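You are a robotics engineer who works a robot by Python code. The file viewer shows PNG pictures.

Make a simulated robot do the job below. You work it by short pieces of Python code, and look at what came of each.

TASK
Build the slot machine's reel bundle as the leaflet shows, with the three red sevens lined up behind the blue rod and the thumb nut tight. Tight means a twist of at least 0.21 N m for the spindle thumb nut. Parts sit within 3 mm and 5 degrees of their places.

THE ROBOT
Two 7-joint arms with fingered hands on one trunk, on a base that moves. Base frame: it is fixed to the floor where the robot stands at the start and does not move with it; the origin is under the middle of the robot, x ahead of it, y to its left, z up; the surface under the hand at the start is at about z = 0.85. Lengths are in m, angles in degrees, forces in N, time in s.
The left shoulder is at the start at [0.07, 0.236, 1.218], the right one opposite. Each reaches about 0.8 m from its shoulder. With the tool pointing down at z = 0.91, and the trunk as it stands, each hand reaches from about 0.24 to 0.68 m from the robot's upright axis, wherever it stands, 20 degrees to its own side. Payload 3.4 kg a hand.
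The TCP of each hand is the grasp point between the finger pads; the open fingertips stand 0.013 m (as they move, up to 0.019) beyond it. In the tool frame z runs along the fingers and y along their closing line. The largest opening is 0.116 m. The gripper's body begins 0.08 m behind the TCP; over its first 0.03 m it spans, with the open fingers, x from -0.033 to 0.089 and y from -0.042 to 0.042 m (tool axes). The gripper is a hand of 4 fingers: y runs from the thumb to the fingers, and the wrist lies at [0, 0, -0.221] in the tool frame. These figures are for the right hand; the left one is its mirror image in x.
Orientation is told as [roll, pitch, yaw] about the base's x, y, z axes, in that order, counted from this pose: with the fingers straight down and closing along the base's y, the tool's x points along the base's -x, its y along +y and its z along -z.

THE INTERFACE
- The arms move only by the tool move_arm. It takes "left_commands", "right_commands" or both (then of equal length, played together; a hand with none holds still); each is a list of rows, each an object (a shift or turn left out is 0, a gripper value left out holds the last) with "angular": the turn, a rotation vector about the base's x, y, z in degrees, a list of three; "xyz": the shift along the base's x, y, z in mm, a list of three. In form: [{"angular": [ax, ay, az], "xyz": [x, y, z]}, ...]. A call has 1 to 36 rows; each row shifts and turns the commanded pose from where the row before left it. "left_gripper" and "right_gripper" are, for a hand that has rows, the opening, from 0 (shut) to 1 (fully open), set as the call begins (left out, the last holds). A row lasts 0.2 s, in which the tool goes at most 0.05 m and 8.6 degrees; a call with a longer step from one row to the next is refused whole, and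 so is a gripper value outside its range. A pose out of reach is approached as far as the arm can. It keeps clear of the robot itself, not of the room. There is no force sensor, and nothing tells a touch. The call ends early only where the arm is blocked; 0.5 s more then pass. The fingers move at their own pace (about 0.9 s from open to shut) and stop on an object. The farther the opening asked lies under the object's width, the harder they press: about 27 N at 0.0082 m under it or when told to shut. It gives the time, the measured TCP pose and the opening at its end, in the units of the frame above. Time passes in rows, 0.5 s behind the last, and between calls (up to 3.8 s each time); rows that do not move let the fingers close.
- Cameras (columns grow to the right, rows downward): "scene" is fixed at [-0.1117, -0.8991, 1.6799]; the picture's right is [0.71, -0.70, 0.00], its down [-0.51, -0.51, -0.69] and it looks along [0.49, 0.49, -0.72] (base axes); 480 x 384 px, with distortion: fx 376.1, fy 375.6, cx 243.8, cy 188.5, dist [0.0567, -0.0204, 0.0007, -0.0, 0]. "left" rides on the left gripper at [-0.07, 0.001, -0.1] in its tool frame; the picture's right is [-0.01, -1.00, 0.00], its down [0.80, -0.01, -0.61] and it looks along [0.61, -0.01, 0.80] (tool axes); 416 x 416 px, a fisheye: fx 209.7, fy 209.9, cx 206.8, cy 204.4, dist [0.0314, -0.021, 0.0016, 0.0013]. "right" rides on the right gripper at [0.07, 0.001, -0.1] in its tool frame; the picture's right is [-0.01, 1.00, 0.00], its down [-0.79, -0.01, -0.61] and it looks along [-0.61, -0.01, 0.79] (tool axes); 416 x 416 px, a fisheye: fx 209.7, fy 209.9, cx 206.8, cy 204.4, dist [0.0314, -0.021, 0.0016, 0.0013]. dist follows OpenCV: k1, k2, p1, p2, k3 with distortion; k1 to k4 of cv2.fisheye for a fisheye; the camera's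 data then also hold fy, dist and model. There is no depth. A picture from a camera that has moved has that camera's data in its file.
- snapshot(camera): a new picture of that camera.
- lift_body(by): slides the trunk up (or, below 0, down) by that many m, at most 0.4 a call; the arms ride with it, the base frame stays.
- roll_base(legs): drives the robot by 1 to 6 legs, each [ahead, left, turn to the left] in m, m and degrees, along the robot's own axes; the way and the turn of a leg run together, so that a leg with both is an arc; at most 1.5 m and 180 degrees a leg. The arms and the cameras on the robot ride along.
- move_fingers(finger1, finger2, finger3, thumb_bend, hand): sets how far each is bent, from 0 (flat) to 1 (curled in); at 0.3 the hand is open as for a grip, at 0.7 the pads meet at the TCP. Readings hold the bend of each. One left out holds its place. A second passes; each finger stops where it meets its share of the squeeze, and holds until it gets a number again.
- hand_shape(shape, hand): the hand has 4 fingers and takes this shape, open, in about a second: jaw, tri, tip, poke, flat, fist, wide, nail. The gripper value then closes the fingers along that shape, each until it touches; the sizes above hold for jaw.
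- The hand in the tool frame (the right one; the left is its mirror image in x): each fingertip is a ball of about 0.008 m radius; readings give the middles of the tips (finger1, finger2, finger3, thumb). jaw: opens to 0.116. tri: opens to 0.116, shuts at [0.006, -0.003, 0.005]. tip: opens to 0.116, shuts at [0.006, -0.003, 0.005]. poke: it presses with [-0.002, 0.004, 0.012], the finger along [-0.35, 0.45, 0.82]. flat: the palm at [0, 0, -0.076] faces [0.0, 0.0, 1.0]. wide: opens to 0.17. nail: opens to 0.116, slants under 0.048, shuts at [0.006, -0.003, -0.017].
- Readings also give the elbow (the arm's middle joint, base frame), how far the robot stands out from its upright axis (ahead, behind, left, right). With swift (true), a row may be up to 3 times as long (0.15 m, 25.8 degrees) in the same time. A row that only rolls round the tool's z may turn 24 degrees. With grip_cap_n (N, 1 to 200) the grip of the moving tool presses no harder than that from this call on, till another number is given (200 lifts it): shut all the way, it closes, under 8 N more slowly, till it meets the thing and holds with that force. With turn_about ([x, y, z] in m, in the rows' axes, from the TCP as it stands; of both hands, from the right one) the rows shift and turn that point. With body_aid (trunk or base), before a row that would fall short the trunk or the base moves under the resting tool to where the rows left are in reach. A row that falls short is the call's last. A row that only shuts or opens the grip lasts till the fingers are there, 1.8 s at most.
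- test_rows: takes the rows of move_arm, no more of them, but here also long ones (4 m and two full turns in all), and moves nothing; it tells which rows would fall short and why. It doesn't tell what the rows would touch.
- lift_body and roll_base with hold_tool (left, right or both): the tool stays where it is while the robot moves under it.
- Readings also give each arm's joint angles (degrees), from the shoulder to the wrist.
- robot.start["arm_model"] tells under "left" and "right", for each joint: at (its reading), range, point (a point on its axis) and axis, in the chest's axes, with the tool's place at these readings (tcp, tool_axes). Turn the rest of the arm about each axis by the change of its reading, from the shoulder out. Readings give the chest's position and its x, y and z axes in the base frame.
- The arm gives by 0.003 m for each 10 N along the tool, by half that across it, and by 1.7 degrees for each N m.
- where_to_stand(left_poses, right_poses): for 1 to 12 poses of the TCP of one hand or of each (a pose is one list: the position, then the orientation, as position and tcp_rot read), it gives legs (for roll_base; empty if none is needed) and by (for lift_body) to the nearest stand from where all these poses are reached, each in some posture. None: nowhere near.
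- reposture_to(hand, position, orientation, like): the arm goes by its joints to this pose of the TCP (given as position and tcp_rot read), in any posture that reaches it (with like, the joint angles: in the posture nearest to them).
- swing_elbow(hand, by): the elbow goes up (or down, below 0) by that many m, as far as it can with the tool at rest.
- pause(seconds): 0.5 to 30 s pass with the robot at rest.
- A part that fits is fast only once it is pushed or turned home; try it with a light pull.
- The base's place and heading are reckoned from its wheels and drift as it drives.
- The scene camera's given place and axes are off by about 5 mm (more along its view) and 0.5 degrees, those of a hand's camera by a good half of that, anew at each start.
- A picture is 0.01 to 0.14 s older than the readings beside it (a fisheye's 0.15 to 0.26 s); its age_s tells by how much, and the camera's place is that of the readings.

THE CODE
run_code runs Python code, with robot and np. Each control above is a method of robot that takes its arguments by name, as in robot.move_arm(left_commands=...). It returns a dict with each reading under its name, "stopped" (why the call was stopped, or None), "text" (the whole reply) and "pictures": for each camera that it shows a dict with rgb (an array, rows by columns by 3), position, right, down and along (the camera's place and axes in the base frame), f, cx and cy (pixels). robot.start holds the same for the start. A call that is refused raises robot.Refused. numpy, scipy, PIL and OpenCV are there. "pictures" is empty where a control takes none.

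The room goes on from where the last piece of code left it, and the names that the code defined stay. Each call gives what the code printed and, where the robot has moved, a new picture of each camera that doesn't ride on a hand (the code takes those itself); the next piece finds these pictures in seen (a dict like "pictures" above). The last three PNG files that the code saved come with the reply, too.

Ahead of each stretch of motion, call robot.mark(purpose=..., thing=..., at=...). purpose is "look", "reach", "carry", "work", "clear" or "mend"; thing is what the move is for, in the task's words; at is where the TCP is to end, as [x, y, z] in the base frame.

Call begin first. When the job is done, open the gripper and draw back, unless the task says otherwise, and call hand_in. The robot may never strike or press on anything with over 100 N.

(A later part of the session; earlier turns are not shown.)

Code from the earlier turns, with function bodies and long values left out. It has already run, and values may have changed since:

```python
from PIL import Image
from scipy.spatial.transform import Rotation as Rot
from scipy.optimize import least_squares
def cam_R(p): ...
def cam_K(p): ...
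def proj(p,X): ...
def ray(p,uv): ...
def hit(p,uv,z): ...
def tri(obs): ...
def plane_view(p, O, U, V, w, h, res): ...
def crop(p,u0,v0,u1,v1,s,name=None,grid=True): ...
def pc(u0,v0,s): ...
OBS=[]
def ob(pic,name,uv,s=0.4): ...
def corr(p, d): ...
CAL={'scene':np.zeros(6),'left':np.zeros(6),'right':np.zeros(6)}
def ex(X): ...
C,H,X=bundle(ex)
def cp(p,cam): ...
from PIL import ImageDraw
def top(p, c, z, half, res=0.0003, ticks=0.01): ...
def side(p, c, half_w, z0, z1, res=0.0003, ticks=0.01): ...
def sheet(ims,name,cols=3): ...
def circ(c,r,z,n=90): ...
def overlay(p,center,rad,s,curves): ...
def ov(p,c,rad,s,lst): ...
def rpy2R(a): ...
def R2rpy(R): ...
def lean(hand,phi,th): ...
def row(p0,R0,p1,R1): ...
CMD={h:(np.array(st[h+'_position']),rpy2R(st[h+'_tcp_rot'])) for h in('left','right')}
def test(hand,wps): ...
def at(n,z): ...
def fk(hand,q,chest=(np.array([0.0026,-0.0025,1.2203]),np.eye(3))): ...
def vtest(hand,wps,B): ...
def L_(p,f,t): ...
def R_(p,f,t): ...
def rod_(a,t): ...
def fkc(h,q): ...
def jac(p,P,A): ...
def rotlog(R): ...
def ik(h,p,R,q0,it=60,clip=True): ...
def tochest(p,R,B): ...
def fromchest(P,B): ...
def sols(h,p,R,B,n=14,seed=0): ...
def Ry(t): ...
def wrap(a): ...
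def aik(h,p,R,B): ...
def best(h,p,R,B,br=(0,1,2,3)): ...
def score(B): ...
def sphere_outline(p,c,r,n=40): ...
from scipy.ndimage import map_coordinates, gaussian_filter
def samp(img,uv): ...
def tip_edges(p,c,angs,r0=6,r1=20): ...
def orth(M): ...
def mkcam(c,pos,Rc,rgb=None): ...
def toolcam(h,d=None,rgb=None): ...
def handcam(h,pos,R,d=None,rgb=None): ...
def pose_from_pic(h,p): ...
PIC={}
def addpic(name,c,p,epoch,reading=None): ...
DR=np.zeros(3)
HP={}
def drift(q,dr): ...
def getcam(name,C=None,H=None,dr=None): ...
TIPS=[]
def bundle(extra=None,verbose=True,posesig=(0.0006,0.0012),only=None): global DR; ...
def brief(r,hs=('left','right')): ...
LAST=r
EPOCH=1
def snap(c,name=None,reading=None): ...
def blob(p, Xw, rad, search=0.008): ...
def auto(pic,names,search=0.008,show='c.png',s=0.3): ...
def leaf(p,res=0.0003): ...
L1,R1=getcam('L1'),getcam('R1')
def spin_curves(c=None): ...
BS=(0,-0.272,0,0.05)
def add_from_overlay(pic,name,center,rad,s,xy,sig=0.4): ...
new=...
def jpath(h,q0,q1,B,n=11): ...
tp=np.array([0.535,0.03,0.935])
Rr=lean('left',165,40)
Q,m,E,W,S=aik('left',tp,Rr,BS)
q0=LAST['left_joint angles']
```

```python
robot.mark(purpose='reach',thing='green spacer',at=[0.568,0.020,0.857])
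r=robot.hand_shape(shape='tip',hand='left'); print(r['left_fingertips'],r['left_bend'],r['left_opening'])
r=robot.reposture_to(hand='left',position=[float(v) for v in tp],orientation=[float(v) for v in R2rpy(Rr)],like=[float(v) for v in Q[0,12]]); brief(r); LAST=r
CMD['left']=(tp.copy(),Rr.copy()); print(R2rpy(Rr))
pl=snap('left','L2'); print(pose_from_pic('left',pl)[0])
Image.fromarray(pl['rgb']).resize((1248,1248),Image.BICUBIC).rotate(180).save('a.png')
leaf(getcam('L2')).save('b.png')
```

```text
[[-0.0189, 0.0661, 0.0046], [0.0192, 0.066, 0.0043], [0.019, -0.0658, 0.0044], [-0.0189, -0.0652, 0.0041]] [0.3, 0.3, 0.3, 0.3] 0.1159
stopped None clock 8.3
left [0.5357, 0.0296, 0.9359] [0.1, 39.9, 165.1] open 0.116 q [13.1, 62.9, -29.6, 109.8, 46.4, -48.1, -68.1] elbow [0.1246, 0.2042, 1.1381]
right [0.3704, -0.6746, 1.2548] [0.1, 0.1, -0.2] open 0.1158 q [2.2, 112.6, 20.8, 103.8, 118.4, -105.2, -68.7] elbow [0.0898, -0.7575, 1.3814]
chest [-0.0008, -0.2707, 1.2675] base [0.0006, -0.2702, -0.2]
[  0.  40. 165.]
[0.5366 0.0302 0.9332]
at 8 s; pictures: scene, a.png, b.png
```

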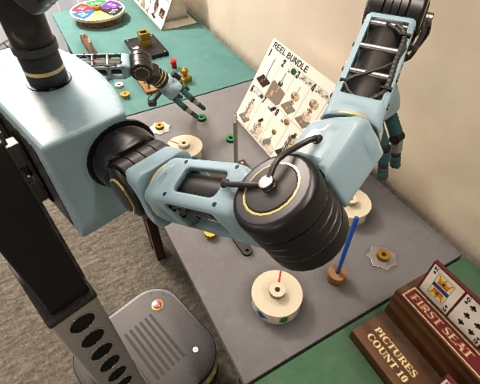

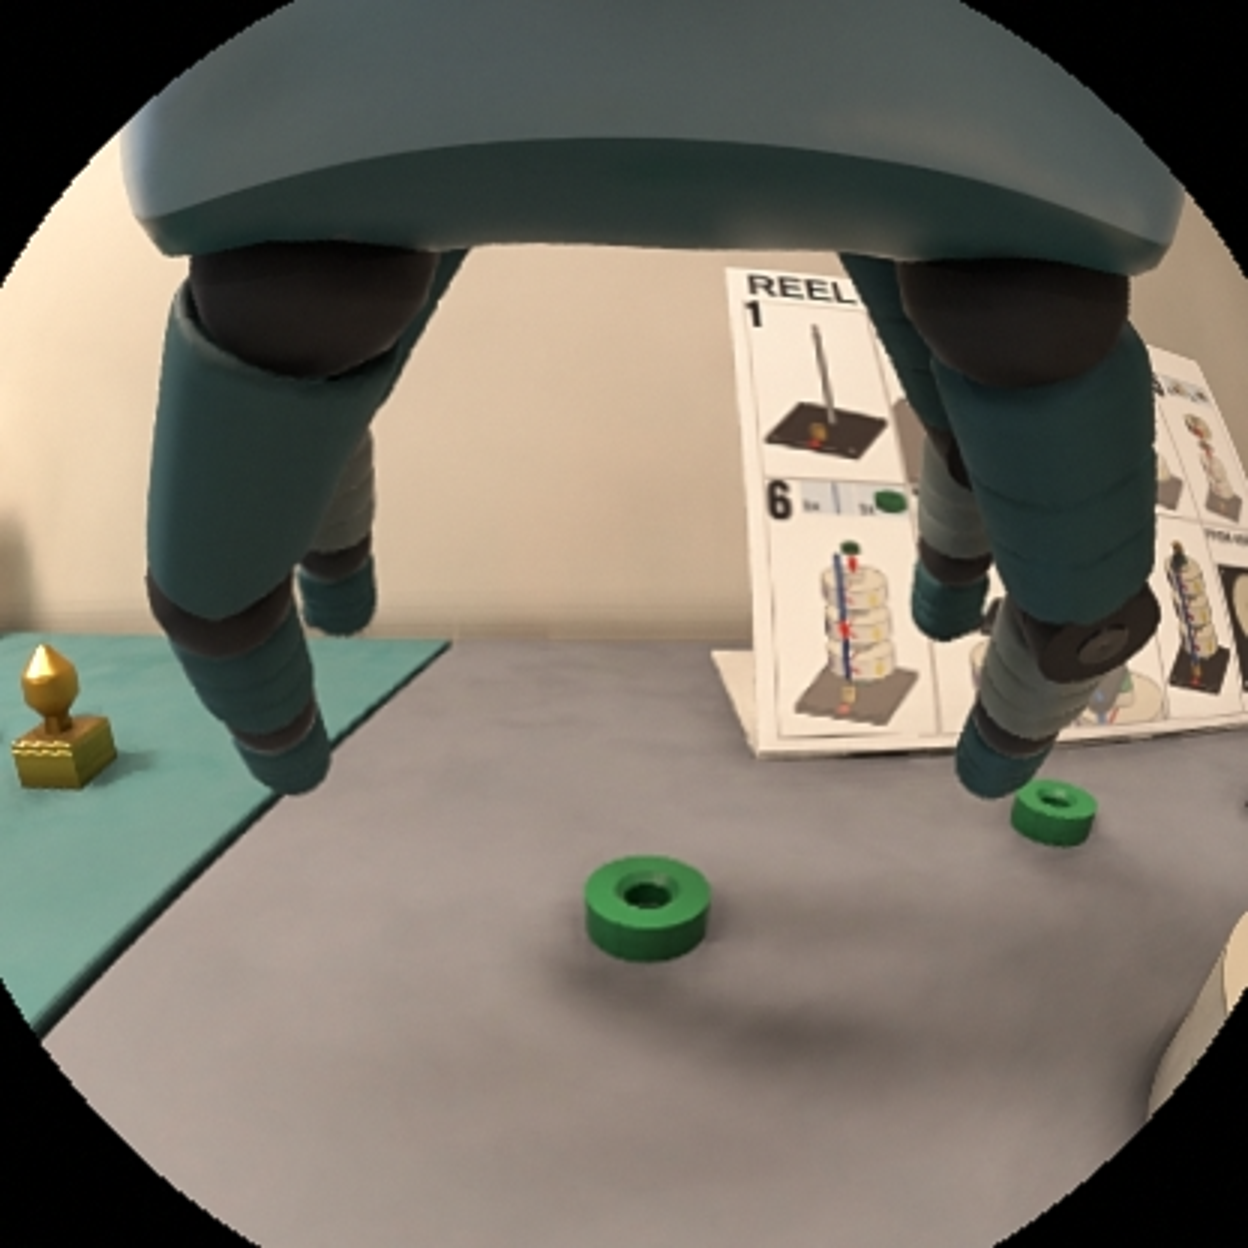

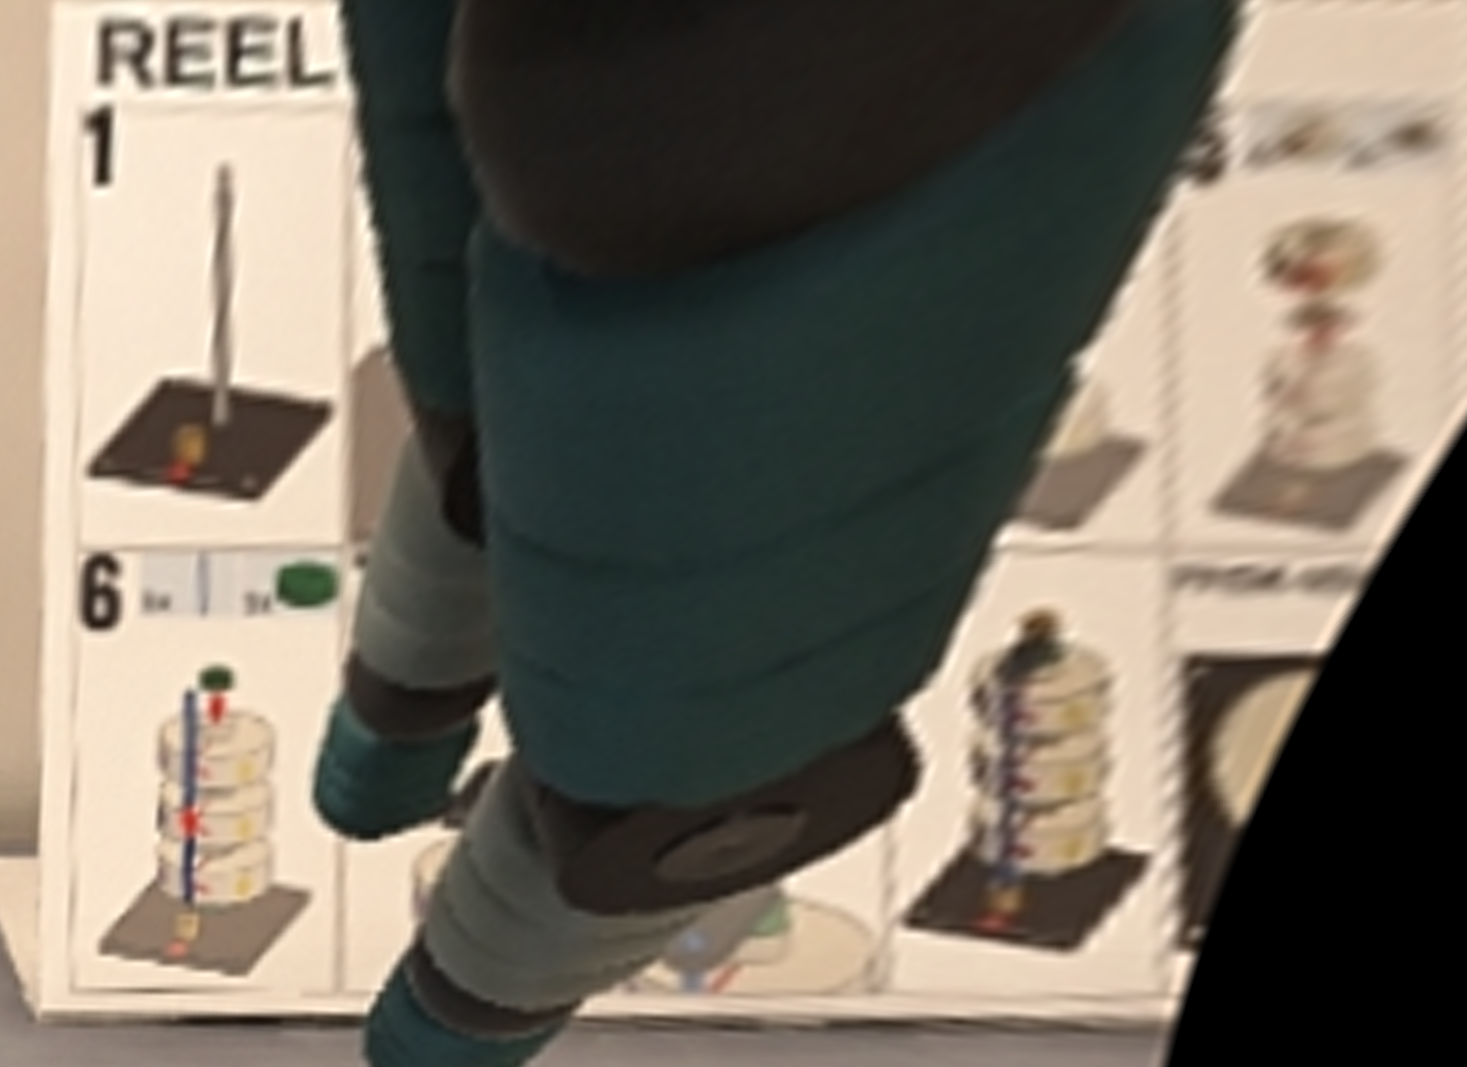

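```python
PIC['L2']['pos']=(PIC['L2']['pos']+CMD['left'][0])/2
def arc(c,r,z,a0,a1,n,R=None):
    a=np.radians(np.linspace(a0,a1,n)); L=np.stack([r*np.cos(a),r*np.sin(a),np.full(n,z)],1)
    return np.array(c)+(L if R is None else L@R.T)
def find_edges(p,pts,rng=3.0,minq=4):
    # pts: n x 3 along one curve; looks along the picture normal for the strongest colour step
    uv=proj(p,pts); t=np.gradient(uv,axis=0); t/=np.linalg.norm(t,axis=1)[:,None]+1e-12; nn=np.stack([-t[:,1],t[:,0]],1)
    s=np.arange(-rng-1,rng+1.01,0.1); G=uv[:,None,:]+s[None,:,None]*nn[:,None,:]
    V=samp(p['rgb'],G); g=np.linalg.norm(np.gradient(gaussian_filter(V,(0.7,3,0)),axis=1),axis=2)*10
    g=g*np.exp(-0.5*(s/(rng*1.3))**2); g[:,np.abs(s)>rng]=0
    k=g.argmax(1); q=g.max(1); okk=(q>minq)&(np.abs(s[k])<rng-0.15)
    return uv+s[k][:,None]*nn,nn,okk
def fitmodel(cams,model,x0,sig,rngs=(4,2.5,1.5),show=None,rad=40,s=10,center=None,minq=4):
    # model(x,i) -> list of curves for camera i
    x=np.array(x0,float); x0=x.copy(); sig=np.array(sig,float)
    for rg in rngs:
        E=[[find_edges(p,cv,rg,minq) for cv in model(x,i)] for i,p in enumerate(cams)]
        def res(x):
            r=[]
            for i,p in enumerate(cams):
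                for cv,(e,nn,okk) in zip(model(x,i),E[i]): r.append((((proj(p,cv)-e)*nn).sum(1)[okk])/0.4)
            return np.concatenate(r+[(x-x0)/sig])
        so=least_squares(res,x,x_scale=np.minimum(sig,np.maximum(0.001,sig/10)),loss='cauchy',f_scale=1.5); x=so.x
    sd=np.sqrt(np.diag(np.linalg.inv(so.jac.T@so.jac)))
    ims=[]
    for i,p in enumerate(cams):
        cs=model(x,i); c=np.concatenate(cs).mean(0) if center is None else center
        rr=rad[i] if isinstance(rad,(list,tuple)) else rad; ss=max(1,int(s*40/rr)) if isinstance(rad,(list,tuple)) else s
        im=overlay(p,c,rr,ss,cs); ims.append(im)
    if show: sheet(ims,show,2)
    return x,sd,ims
def az(p,c): v=p['position'][:2]-np.array(c[:2]); return np.degrees(np.arctan2(v[1],v[0]))
L2=getcam('L2')
def m_sp(x,i):
    c=[x[0],x[1],0]; a=az(L2,c)
    return [arc(c,x[3],x[2],0,355,60),arc(c,x[3],x[2]-x[4],a-70,a+70,25),arc(c,x[5],x[2],0,350,24)]
x,sd,_=fitmodel([L2],m_sp,list(X['g2'])+[0.0175,0.011,0.009],[.005,.005,.0003,.001,.003,.002],show='a.png',rad=36,s=14)
print(x,sd,X['g2'])
```

```text
[0.574  0.0168 0.857  0.0178 0.0123 0.0046] [0.0004 0.0001 0.0003 0.0001 0.0002 0.0002] [0.5683 0.0202 0.857 ]
at 8 s; pictures: a.png
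```

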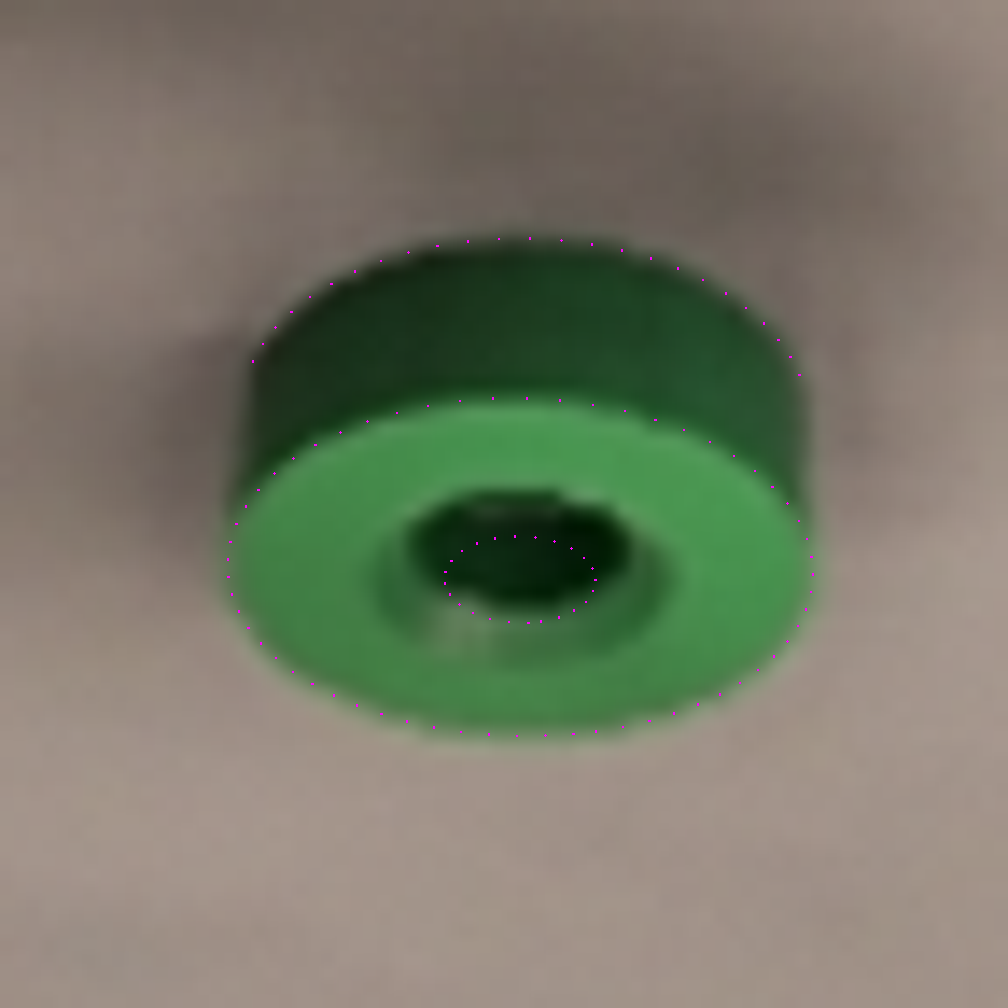

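```python
uvg2=proj(L2,[x[0],x[1],x[2]-0.002])[0]; ob('L2','g2',uvg2,0.3)
x1,sd,ims=fitmodel([L2],lambda x,i:m_sp(list(x)+[0.009],i)[:2],[X['g1'][0]+0.004,X['g1'][1]-0.005,0.857,0.0178,0.012],[.005,.005,.0003,.001,.001],rngs=(5,3,1.5),show='a.png',rad=30,s=14); print(x1,X['g1'])
ob('L2','g1',proj(L2,[x1[0],x1[1],x1[2]-0.002])[0],0.3)
bundle(ex)
L2=getcam('L2'); print(hit(L2,uvg2,X['g2'][2]))
```

```text
[ 0.5687 -0.1524  0.857   0.0175  0.0124] [ 0.564  -0.1421  0.857 ]
scene [-1.1  1.9  4.1] [-0.27 -0.26 -0.39] sd [2.7 2.7 2.4]
left [3.5 0.2 9.4] [-0.11  0.19  0.07] sd [0.4 0.5 0.7]
right [ 0.7 -0.3  0. ] [-0.18 -0.13 -0.15] sd [0.4 0.6 0.7]
drift [-0.7 -2.3] -0.14 rtip 0.0075
R0 [-0.3  0.3  0.2] [0.04 0.03 0.01]
L1 [-0.5  0.   0.6] [-0.02  0.04 -0.03]
R1 [ 0.4 -0.  -0.3] [-0.05 -0.03 -0.02]
L2 [ 0.1  0.  -0.3] [0.   0.   0.01]
g1 [ 0.5633 -0.1432  0.8593] [0.8 0.7 1. ] 5 0.2 L0
g2 [0.568  0.0187 0.8593] [1.1 0.6 1. ] 5 0.2 S0
link1 [ 0.2814 -0.5086  0.8561] [1.  0.8 1.3] 4 0.2 L0
link2 [ 0.2992 -0.4325  0.8561] [0.9 0.8 1.3] 4 0.2 L0
nut [ 0.2489 -0.4008  0.8634] [0.9 0.8 1.5] 4 0.1 S0
reelA [ 0.2364 -0.6504  0.8979] [1.1 0.9 1.1] 4 0.3 L0
reelB [ 0.5877 -0.6064  0.8979] [1.2 0.9 1.1] 4 0.1 S0
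reelC [ 0.405  -0.0936  0.898 ] [0.9 0.8 1.1] 4 0.2 R1
rodb [ 0.3823 -0.7149  0.8774] [2.5 2.1 3.8] 2 0.0 S0
rodt [ 0.383  -0.7149  1.0844] [1.2 1.  2.2] 3 0.2 R0
sFL [ 0.5032 -0.2605  0.8595] [0.9 0.7 1.1] 4 0.1 S0
sFR [ 0.4675 -0.3922  0.8595] [0.9 0.7 1.1] 5 0.2 R0
sNL [ 0.3384 -0.2153  0.8595] [0.8 0.7 1.1] 5 0.2 S0
sNR [ 0.303  -0.347   0.8595] [0.9 0.7 1.1] 4 0.2 L1
sbase [ 0.4295 -0.3119  0.8603] [0.7 0.6 3. ] 3 0.8 R0
shoulder [ 0.4295 -0.3118  1.083 ] [0.7 0.6 1.7] 3 0.7 L0
sock [ 0.3544 -0.291   0.8819] [0.8 0.7 1.2] 5 0.1 L0
star1 [ 0.4343 -0.5746  0.8638] [1.  0.8 1.2] 5 0.2 L0
star2 [ 0.5182 -0.7611  0.8638] [1.3 1.1 1.2] 4 0.1 R0
star3 [0.4268 0.0782 0.8638] [1.1 1.  1.2] 3 0.2 R0
tip [ 0.4295 -0.3118  1.1101] [0.6 0.6 1.1] 5 1.3 L0
[0.5682 0.0187 0.8593]
at 8 s; pictures: a.png
```

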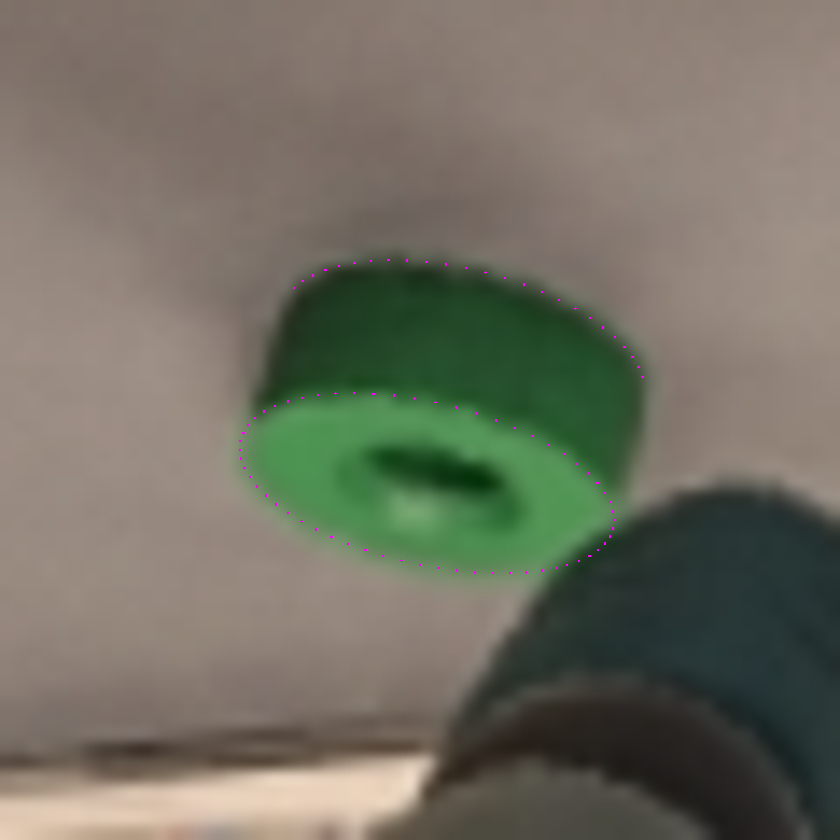

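```python
from scipy.spatial.transform import Slerp
def dense(start,wps,off=np.zeros(3),blend=0.4):
    # path of the held point; corners rounded
    pts=[start[0]+start[1]@off]+[np.array(w[0],float) for w in wps]; Rs=Rot.from_matrix([start[1]]+[w[1] for w in wps])
    n=len(pts); sl=Slerp(np.arange(n),Rs); pts=np.array(pts)
    us=np.linspace(0,n-1,200*(n-1)+1); Pp=np.stack([np.interp(us,np.arange(n),pts[:,k]) for k in range(3)],1)
    for i in range(1,n-1):
        b=wps[i-1][2] if len(wps[i-1])>2 else blend
        if b<=0: continue
        A=pts[i]+(pts[i-1]-pts[i])*b; Bq=pts[i]+(pts[i+1]-pts[i])*b
        mk=(us>i-b)&(us<i+b); t=((us[mk]-(i-b))/(2*b))[:,None]
        Pp[mk]=(1-t)**2*A+2*t*(1-t)*pts[i]+t*t*Bq
    RR=sl(us); return Pp-RR.apply(off),RR
def plan(hand,wps,off=np.zeros(3),v=0.04,w=7.5,n=None,blend=0.4,slow=None):
    Pp,RR=dense(CMD[hand],wps,np.array(off,float),blend)
    dl=np.linalg.norm(np.diff(Pp,axis=0),axis=1); da=np.degrees((RR[1:]*RR[:-1].inv()).magnitude())
    vv=np.full(len(dl),v)
    if slow is not None:  # (distance from the start, step), (distance from the end, step)
        cl=np.cumsum(dl); (d0,v0),(d1,v1)=slow
        vv=np.minimum(vv,v0+np.maximum(0,cl-d0)*0.6); vv=np.minimum(vv,v1+np.maximum(0,cl[-1]-cl-d1)*0.6)
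    s=np.concatenate([[0],np.cumsum(np.maximum(dl/vv,da/w)+1e-9)]); S=s[-1]
    need=max(1,int(np.ceil(S+ (1 if S>2 else 0)))); n=need if n is None else max(n,need)
    wts=np.ones(n)
    if n>=3 and S>2: wts[0]=wts[-1]=0.5
    tt=np.cumsum(wts)/wts.sum()*S; idx=np.clip(np.searchsorted(s,tt-1e-12),0,len(s)-1); idx[-1]=len(s)-1
    return [(Pp[i],RR[i].as_matrix()) for i in idx]
def rows_of(hand,poses):
    p,R=CMD[hand]; out=[]
    for q,Q_ in poses: out.append(row(p,R,q,Q_)); p,R=q,Q_
    return out
def check(**paths):
    kw={}
    n=max(len(v) for v in paths.values())
    for h,ps in paths.items(): kw[h+'_commands']=rows_of(h,list(ps)+[ps[-1]]*(n-len(ps)))
    t=robot.test_rows(**kw)['text']; return t.split('\n')[0] if 'every row' in t else t
def run(left=None,right=None,lg=None,rg=None,cap=None,quiet=False,**extra):
    global LAST
    paths={h:ps for h,ps in(('left',left),('right',right)) if ps is not None}
    n=max(len(v) for v in paths.values()); kw=dict(extra)
    for h,ps in paths.items(): kw[h+'_commands']=rows_of(h,list(ps)+[ps[-1]]*(n-len(ps)))
    if lg is not None: kw['left_gripper']=float(lg)
    if rg is not None: kw['right_gripper']=float(rg)
    if cap is not None: kw['grip_cap_n']=cap
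    r=robot.move_arm(**kw); LAST=r
    for h,ps in paths.items():
        CMD[h]=(np.array(ps[-1][0]),np.array(ps[-1][1]))
        e=np.array(r[h+'_position'])-CMD[h][0]; ea=Rot.from_matrix(rpy2R(r[h+'_tcp_rot'])@CMD[h][1].T).as_rotvec(degrees=True)
        if not quiet: print(h,'rows',n,'err mm',np.round(e*1000,1),'deg',np.round(ea,1),'open',r[h+'_opening'],'q',r[h+'_joint angles'],'chest z',r['chest position'][2])
    if r['stopped']: print('STOPPED',r['stopped'])
    head=r['text'].split('clock:')[0].strip()
    if head and not quiet: print('TEXT',head)
    return r
def hold(hand,n=1): return [CMD[hand]]*n
def tips(hand,r=None): return np.array((LAST if r is None else r)[hand+'_fingertips'])
def snap(c,name=None):
    p=robot.snapshot(camera=c)['pictures'][c]
    if name:
        addpic(name,c,p,EPOCH,LAST)
        if c!='scene' and np.linalg.norm(PIC[name]['pos']-CMD[c][0])<0.004: PIC[name]['pos']=(PIC[name]['pos']+CMD[c][0])/2
    return p
def view(p,name,rot=True,s=3):
    im=Image.fromarray(p['rgb']); im=im.resize((im.width*s,im.height*s),Image.BICUBIC); (im.rotate(180) if rot else im).save(name)
ZT=0.8493
offL=np.array([-0.013,-0.002,0.008])
ps=plan('left',[(at('g2',0.882),lean('left',165,40))],offL,v=0.02)
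r=run(left=ps,lg=0.45); print(tips('left'),r['left_bend'])
view(snap('left','L3'),'a.png')
```

```text
left rows 4 err mm [ 0.5  0.3 -0.2] deg [-0.   0.1  0. ] open 0.0527 q [19.7, 52.0, -34.8, 97.6, 42.9, -47.2, -73.4] chest z 1.2676
[[-0.0199  0.035   0.0047]
 [ 0.0188  0.0343  0.0052]
 [ 0.0189 -0.0351  0.0048]
 [-0.0194 -0.0337  0.0056]] [0.52, 0.52, 0.52, 0.52]
at 10 s; pictures: scene, a.png
```

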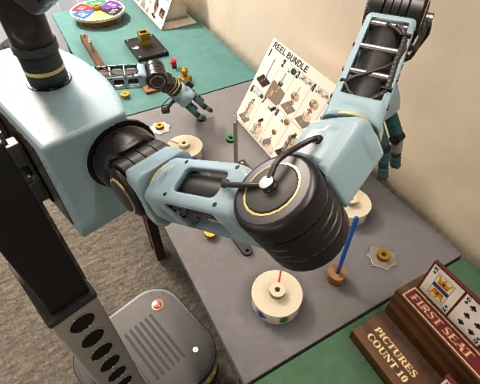

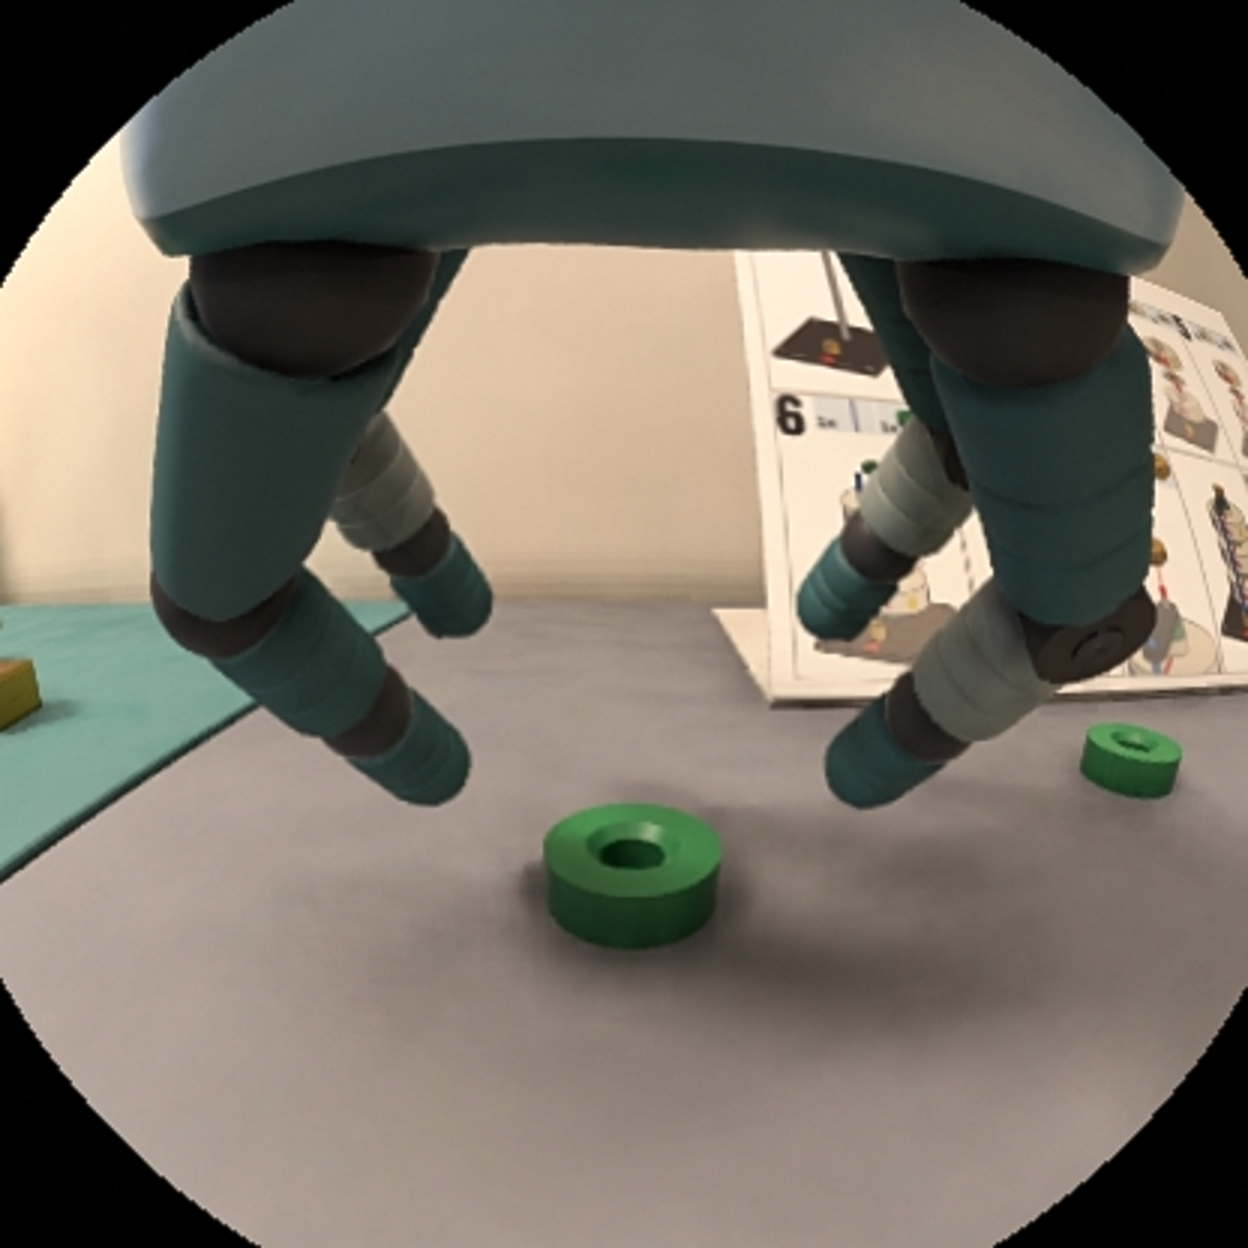

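```python
L3=getcam('L3')
def m_sp2(cams):
    def f(x,i):
        c=[x[0],x[1],0]; a=az(cams[i],c)
        return [arc(c,x[3],x[2],0,355,60),arc(c,x[3],x[2]-x[4],a-70,a+70,25)]
    return f
for cams in([L3],[getcam('L2'),L3]):
    x,sd,_=fitmodel(cams,m_sp2(cams),[X['g2'][0],X['g2'][1],0.8613,0.0173,0.012],[.005,.005,.003,.0002 if len(cams)==1 else .001,.001],rngs=(6,3,1.5),show='a.png',rad=40,s=9); print(x,sd)
x1,sd,ims=fitmodel([L3],m_sp2([L3]),[X['g1'][0],X['g1'][1],0.8613,0.0173,0.012],[.005,.005,.0005,.001,.001],rngs=(5,3,1.5)); print(x1)
ob('L3','g2',proj(L3,[x[0],x[1],x[2]-0.002])[0],0.3); ob('L3','g1',proj(L3,[x1[0],x1[1],x1[2]-0.002])[0],0.3)
t=tips('left'); Pw=CMD['left'][0]+t@CMD['left'][1].T
sheet([overlay(L3,c,24,8,[sphere_outline(L3,c,0.0075)]) for c in Pw],'b.png',4)
```

```text
[0.5702 0.0188 0.8607 0.0173 0.0121] [0.0012 0.0003 0.0007 0.0002 0.0002]
[0.5634 0.0205 0.865  0.0162 0.0114] [0.0007 0.0002 0.0005 0.0001 0.0001]
[ 0.5642 -0.1416  0.8612  0.0169  0.0117]
at 10 s; pictures: a.png, b.png
```

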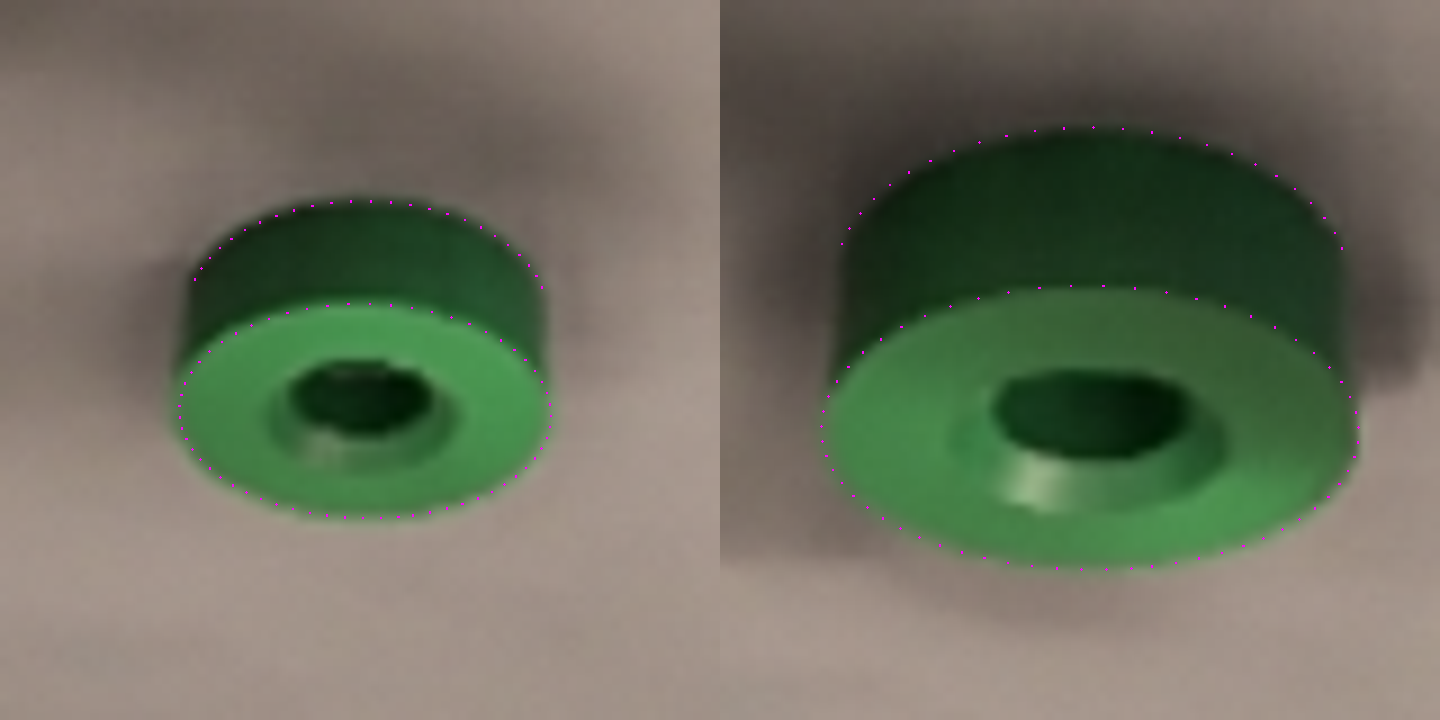

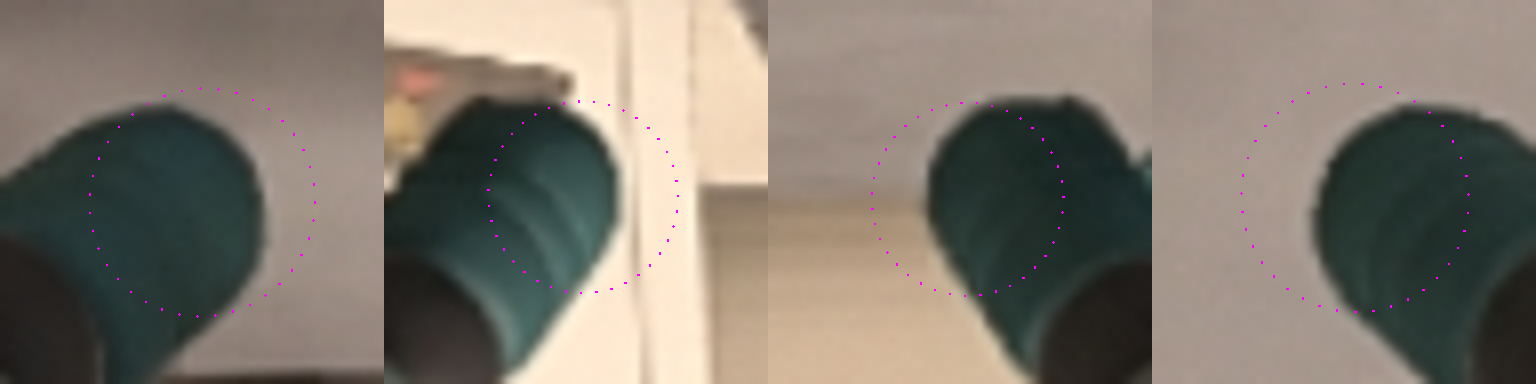

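```python
tcL=toolcam('left')
def onx(uv3,xp):
    uv=(415-(uv3[0]/3-.5),415-(uv3[1]/3-.5)); d=ray(tcL,uv); t=(xp-tcL['position'][0])/d[0]; return tcL['position']+t*d
for nm,a,b in[('half R',(866,768),(930,714)),('half L',(430,765),(366,712)),('open R',(990,764),(1016,718)),('open L',(296,760),(272,714))]:
    A,Bq=onx(a,-0.0192),onx(b,-0.0192); print(nm,A,Bq,np.degrees(np.arctan2(abs(Bq[1])-abs(A[1]),A[2]-Bq[2])))
# edges of the half shut fingertips
def tip_edges2(p,c,angs,r0=8,r1=18):
    out=[]
    for a in np.radians(angs):
        rr=np.arange(r0,r1,0.1); uv=np.array(c)+rr[:,None]*np.array([np.sin(a),-np.cos(a)])
        g=np.gradient(gaussian_filter(samp(p['rgb'],uv)[:,0],4)); out.append(uv[g.argmax()])
    return np.array(out)
cs=[proj(L3,c)[0]+d for c,d in zip(Pw,[(-6,2),(-7,0),(7,0),(8,2)])]
EH=[tip_edges2(L3,c,list(a)) for c,a in zip(cs,[range(-10,130,12),range(30,130,12),range(-130,-10,12),range(-130,10,12)])]
ims=[]
for c,e in zip(cs,EH):
    u0,v0=int(c[0])-24,int(c[1])-24; im=crop(L3,u0,v0,u0+48,v0+48,8,None,False); d=ImageDraw.Draw(im)
    for xx,yy in (e-[u0,v0]+.5)*8: d.ellipse([xx-2,yy-2,xx+2,yy+2],fill=(255,0,255))
    ims.append(im)
sheet(ims,'a.png',4)
```

```text
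half R [-0.0192  0.0387  0.0043] [-0.0192  0.0434 -0.0142] 14.177071740842937
half L [-0.0192 -0.0373  0.0037] [-0.0192 -0.0429 -0.014 ] 17.47280243552076
open R [-0.0192  0.0654  0.0058] [-0.0192  0.0613 -0.0117] -13.38938251935865
open L [-0.0192 -0.065   0.0054] [-0.0192 -0.0612 -0.0118] -12.295600701059426
at 10 s; pictures: a.png
```

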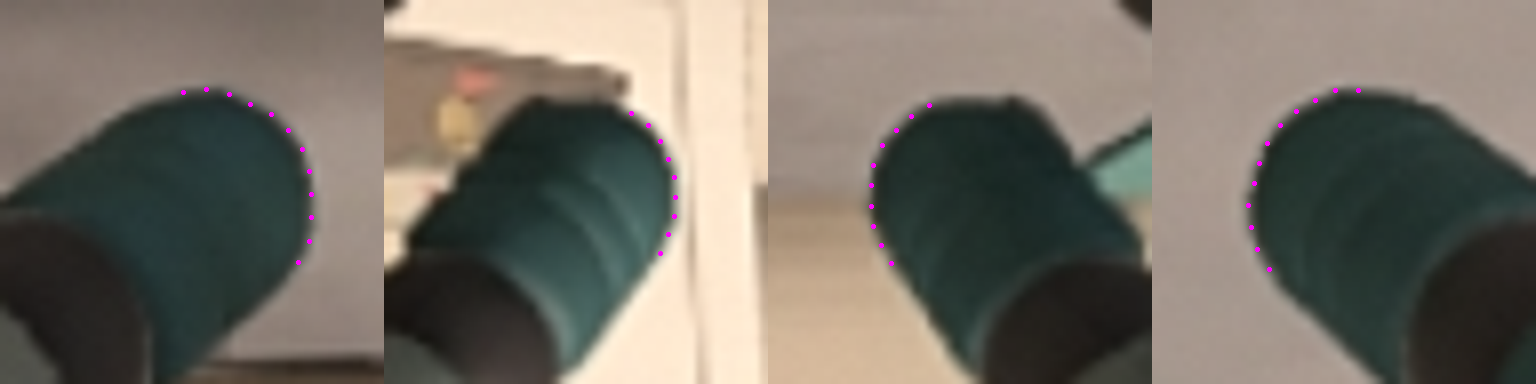

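```python
p=robot.snapshot(camera='left')['pictures']['left']; print(p['age_s'],p['position'])
d=np.abs(p['rgb'].astype(int)-L3['rgb']).sum(2); print(d.mean(),d.max())
Image.fromarray(np.clip(d*3,0,255).astype(np.uint8)).resize((832,832)).save('a.png')
Sx=dict(getcam('S0')); Sx['rgb']=seen['scene']['rgb']
sheet([overlay(Sx,Pw.mean(0),22,20,[sphere_outline(Sx,c,0.008,14) for c in Pw])],'b.png')
```

```text
0.202 [0.4575 0.0466 0.9289]
3.373590051775148 18
at 10 s; pictures: a.png, b.png
```

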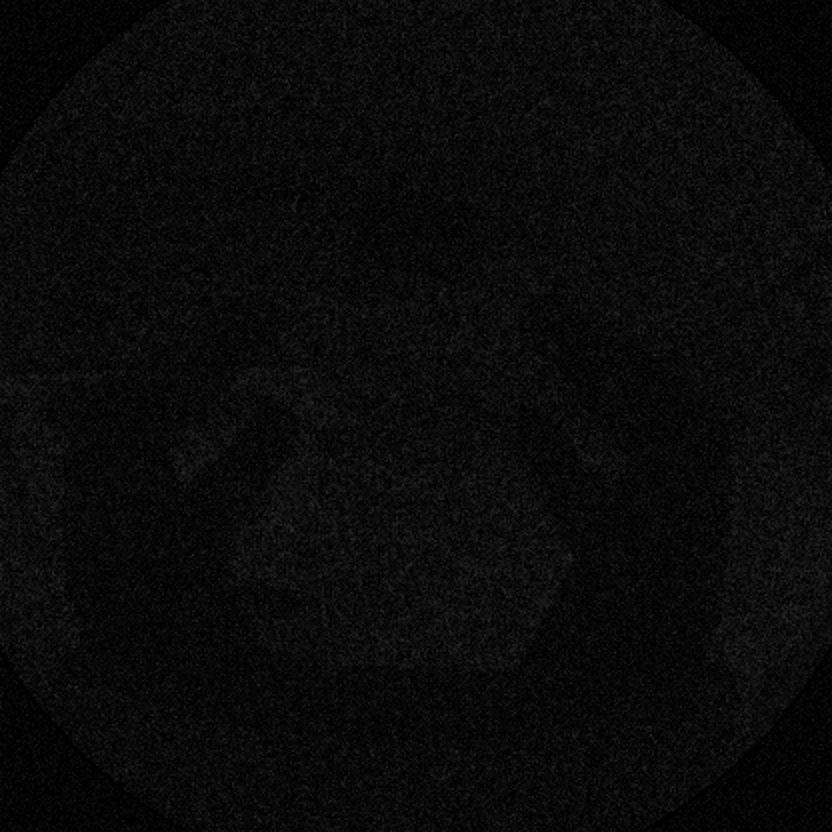

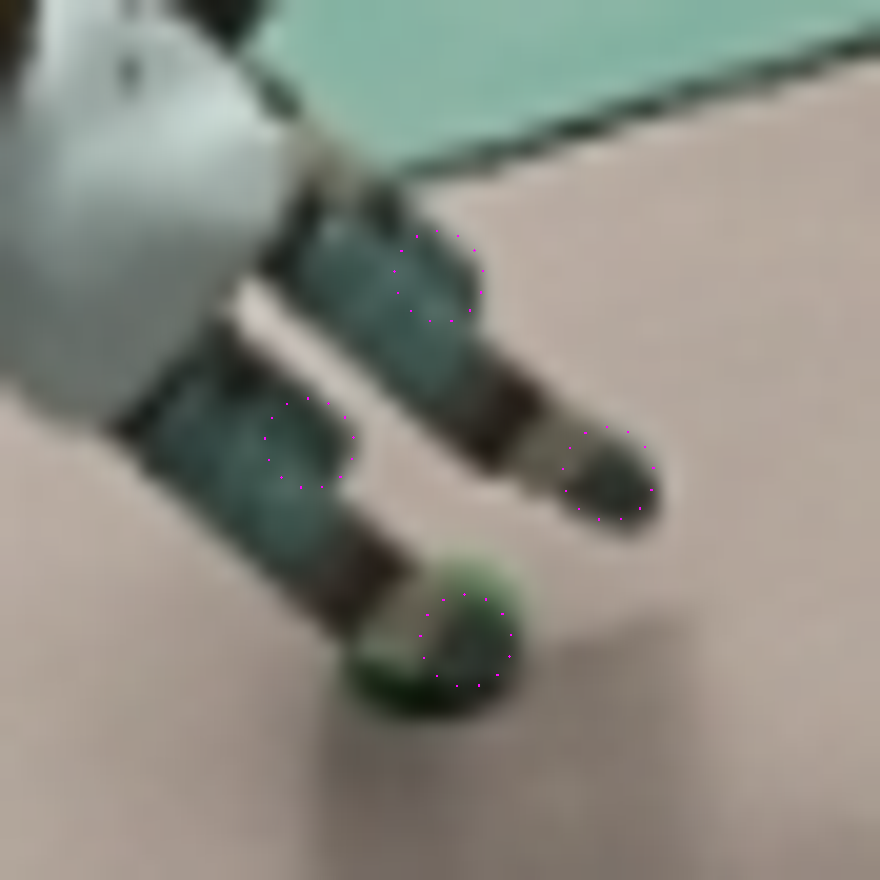

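```python
qL=mkcam('left',np.zeros(3),np.eye(3))
TIPS=[(h,c,D,h+'open') for h,c,D in TIPS]+[('left',np.array([sx*0.019,sy*0.037,0.005]),np.array([ray(qL,uv) for uv in e]),'half') for (sx,sy),e in zip([(-1,1),(1,1),(1,-1),(-1,-1)],EH)]
TP=np.array([0.0075,0,0,0,0,0])
def bundle(extra=None,verbose=True,posesig=(0.0006,0.0012),only=None):
    global DR,TP
    cnt={}
    for o in OBS: cnt[o[1]]=cnt.get(o[1],0)+1
    names=sorted(n for n in cnt if cnt[n]>1)
    X0={n:(X[n] if n in X else tri([(getcam(o[0]),o[2]) for o in OBS if o[1]==n])[0]) for n in names}
    cams=['scene','left','right']; grp={k:[o for o in OBS if o[0]==k and o[1] in names] for k in PIC}
    hp=[k for k in PIC if PIC[k]['cam']!='scene' and grp[k]]
    x0=np.concatenate([CAL[c] for c in cams]+[DR,TP]+[HP.get(k,np.zeros(6)) for k in hp]+[X0[n] for n in names])
    sig={'scene':np.array([.004,.004,.007,.007,.007,.007]),'left':np.array([.003,.003,.005,.005,.005,.005]),'right':np.array([.003,.003,.005,.005,.005,.005])}
    ps=np.array([posesig[0]]*3+[posesig[1]]*3)
    def unpack(x):
        C={c:x[6*i:6*i+6] for i,c in enumerate(cams)}
        H={k:x[27+6*i:33+6*i] for i,k in enumerate(hp)}; o=27+6*len(hp)
        return C,H,{n:x[o+3*i:o+3*i+3] for i,n in enumerate(names)},x[18:21],x[21:27]
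    UV={k:np.array([o[2] for o in g]) for k,g in grp.items() if g}; SG={k:np.array([o[3] for o in g])[:,None] for k,g in grp.items() if g}
    def res(x):
        C,H,Xx,dr,tp_=unpack(x); r=[]
        for k in UV:
            r.append(((proj(getcam(k,C,H,dr),np.array([Xx[o[1]] for o in grp[k]]))-UV[k])/SG[k]).ravel())
        for c in cams: r.append(C[c]/sig[c])
        for k in hp: r.append(H[k]/ps)
        r.append(dr/[0.015,0.015,0.03]); r.append((tp_-[0.008,0,0,0,0,0])/[0.0005,0.003,0.003,0.003,0.002,0.002])
        tc={h:toolcam(h,C[h]) for h in('left','right')}
        for h,c,D,g in TIPS:
            c=c+(np.array([0,np.sign(c[1])*tp_[3],tp_[5]]) if g=='half' else np.array([0,np.sign(c[1])*tp_[1],tp_[4]]))
            q=tc[h]; r.append((np.linalg.norm(np.cross(D@cam_R(q),c-q['position']),axis=1)-tp_[0])/0.001)
        if extra: r.append(np.array(extra(Xx)))
        return np.concatenate(r)
    s=least_squares(res,x0,x_scale=0.001,loss='soft_l1',f_scale=2,max_nfev=20)
    C,H,Xx,dr,tp_=unpack(s.x); CAL.update(C); HP.update(H); X.update(Xx); DR=dr; TP=tp_
    SC,_,SX,_,_=unpack(np.sqrt(np.diag(np.linalg.inv(s.jac.T@s.jac))))
    if verbose:
        for c in cams: print(c,np.round(C[c][:3]*1000,1),np.round(np.degrees(C[c][3:]),2),'sd',np.round(SC[c][:3]*1000,1))
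        print('drift',np.round(dr[:2]*1000,1),np.round(np.degrees(dr[2]),2),'tips',np.round(tp_*1000,1))
        for k in hp[-4:]: print(k,np.round(H[k][:3]*1000,1),np.round(np.degrees(H[k][3:]),2))
        for n in names:
            if only is None or n in only:
                e=[(np.linalg.norm(proj(getcam(o[0]),X[n])[0]-o[2]),o[0]) for o in OBS if o[1]==n]
                print(n,np.round(X[n],4),np.round(SX[n]*1000,1),len(e),'%.1f %s'%max(e))
bundle(ex,only=['g1','g2','tip','sFL','star1','reelC'])
L3=getcam('L3')
x,sd,_=fitmodel([L3],m_sp2([L3]),[X['g2'][0],X['g2'][1],X['g2'][2]+0.002,0.0173,0.012],[.0005,.005,.003,.002,.001],rngs=(6,3,1.5)); print(x,sd)
```

```text
scene [-1.5  1.6  2.5] [-0.29 -0.24 -0.35] sd [2.7 2.7 2.5]
left [3.8 0.1 8.1] [-0.2   0.14  0.08] sd [0.3 0.8 1. ]
right [ 0.8 -0.1 -1.3] [-0.17 -0.18 -0.13] sd [0.4 0.9 1.1]
drift [-0.6 -2.1] -0.13 tips [ 7.7  0.9  0.   2.3 -0.2 -0.5]
L1 [-0.7  0.1  0.6] [-0.03  0.04 -0.03]
R1 [ 0.5 -0.1 -0.3] [-0.06 -0.03 -0.02]
L2 [ 0.6  0.2 -0.3] [ 0.01 -0.01  0.03]
L3 [-0.4 -0.1  0.1] [-0.02  0.   -0.01]
g1 [ 0.5634 -0.1431  0.8593] [0.8 0.7 1.1] 6 0.3 L2
g2 [0.5682 0.0191 0.8593] [1.1 0.5 1.1] 6 0.2 S0
reelC [ 0.4049 -0.0933  0.8984] [0.9 0.7 1.4] 4 0.2 R1
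sFL [ 0.5031 -0.2604  0.8598] [0.9 0.7 1.3] 4 0.1 L1
star1 [ 0.4339 -0.5749  0.8641] [1.1 0.8 1.4] 5 0.2 L0
tip [ 0.4295 -0.3119  1.1106] [0.6 0.5 1.4] 5 1.2 L0
[0.5682 0.0193 0.8615 0.0172 0.012 ] [0.0005 0.0001 0.0003 0.0001 0.0001]
at 10 s; pictures: none, as the robot has not moved
```

```python
offL=np.array([-0.0192,0.0005,0.005]); TH=43
ps=plan('left',[([0.5682,0.0192,0.8585],lean('left',165,TH))],offL,v=0.01)
r=run(left=ps)
r=run(left=hold('left'),lg=0.18,cap=14); print(tips('left'),r['left_bend'])
view(snap('left','L4'),'a.png')
```

```text
left rows 4 err mm [ 0.1 -0.2  0.5] deg [-0.   0.4 -0.1] open 0.0522 q [18.3, 49.9, -35.4, 93.4, 40.9, -40.7, -74.7] chest z 1.2675
left rows 1 err mm [ 0.3 -0.3  0.4] deg [-0.   0.4 -0.1] open 0.0286 q [18.4, 49.9, -35.5, 93.4, 40.9, -40.7, -74.7] chest z 1.2675
[[-0.0191  0.0236  0.0035]
 [ 0.0191  0.0132  0.0019]
 [ 0.0191 -0.0125  0.0017]
 [-0.0174 -0.0227  0.0037]] [0.6, 0.67, 0.68, 0.59]
at 12 s; pictures: scene, a.png
```

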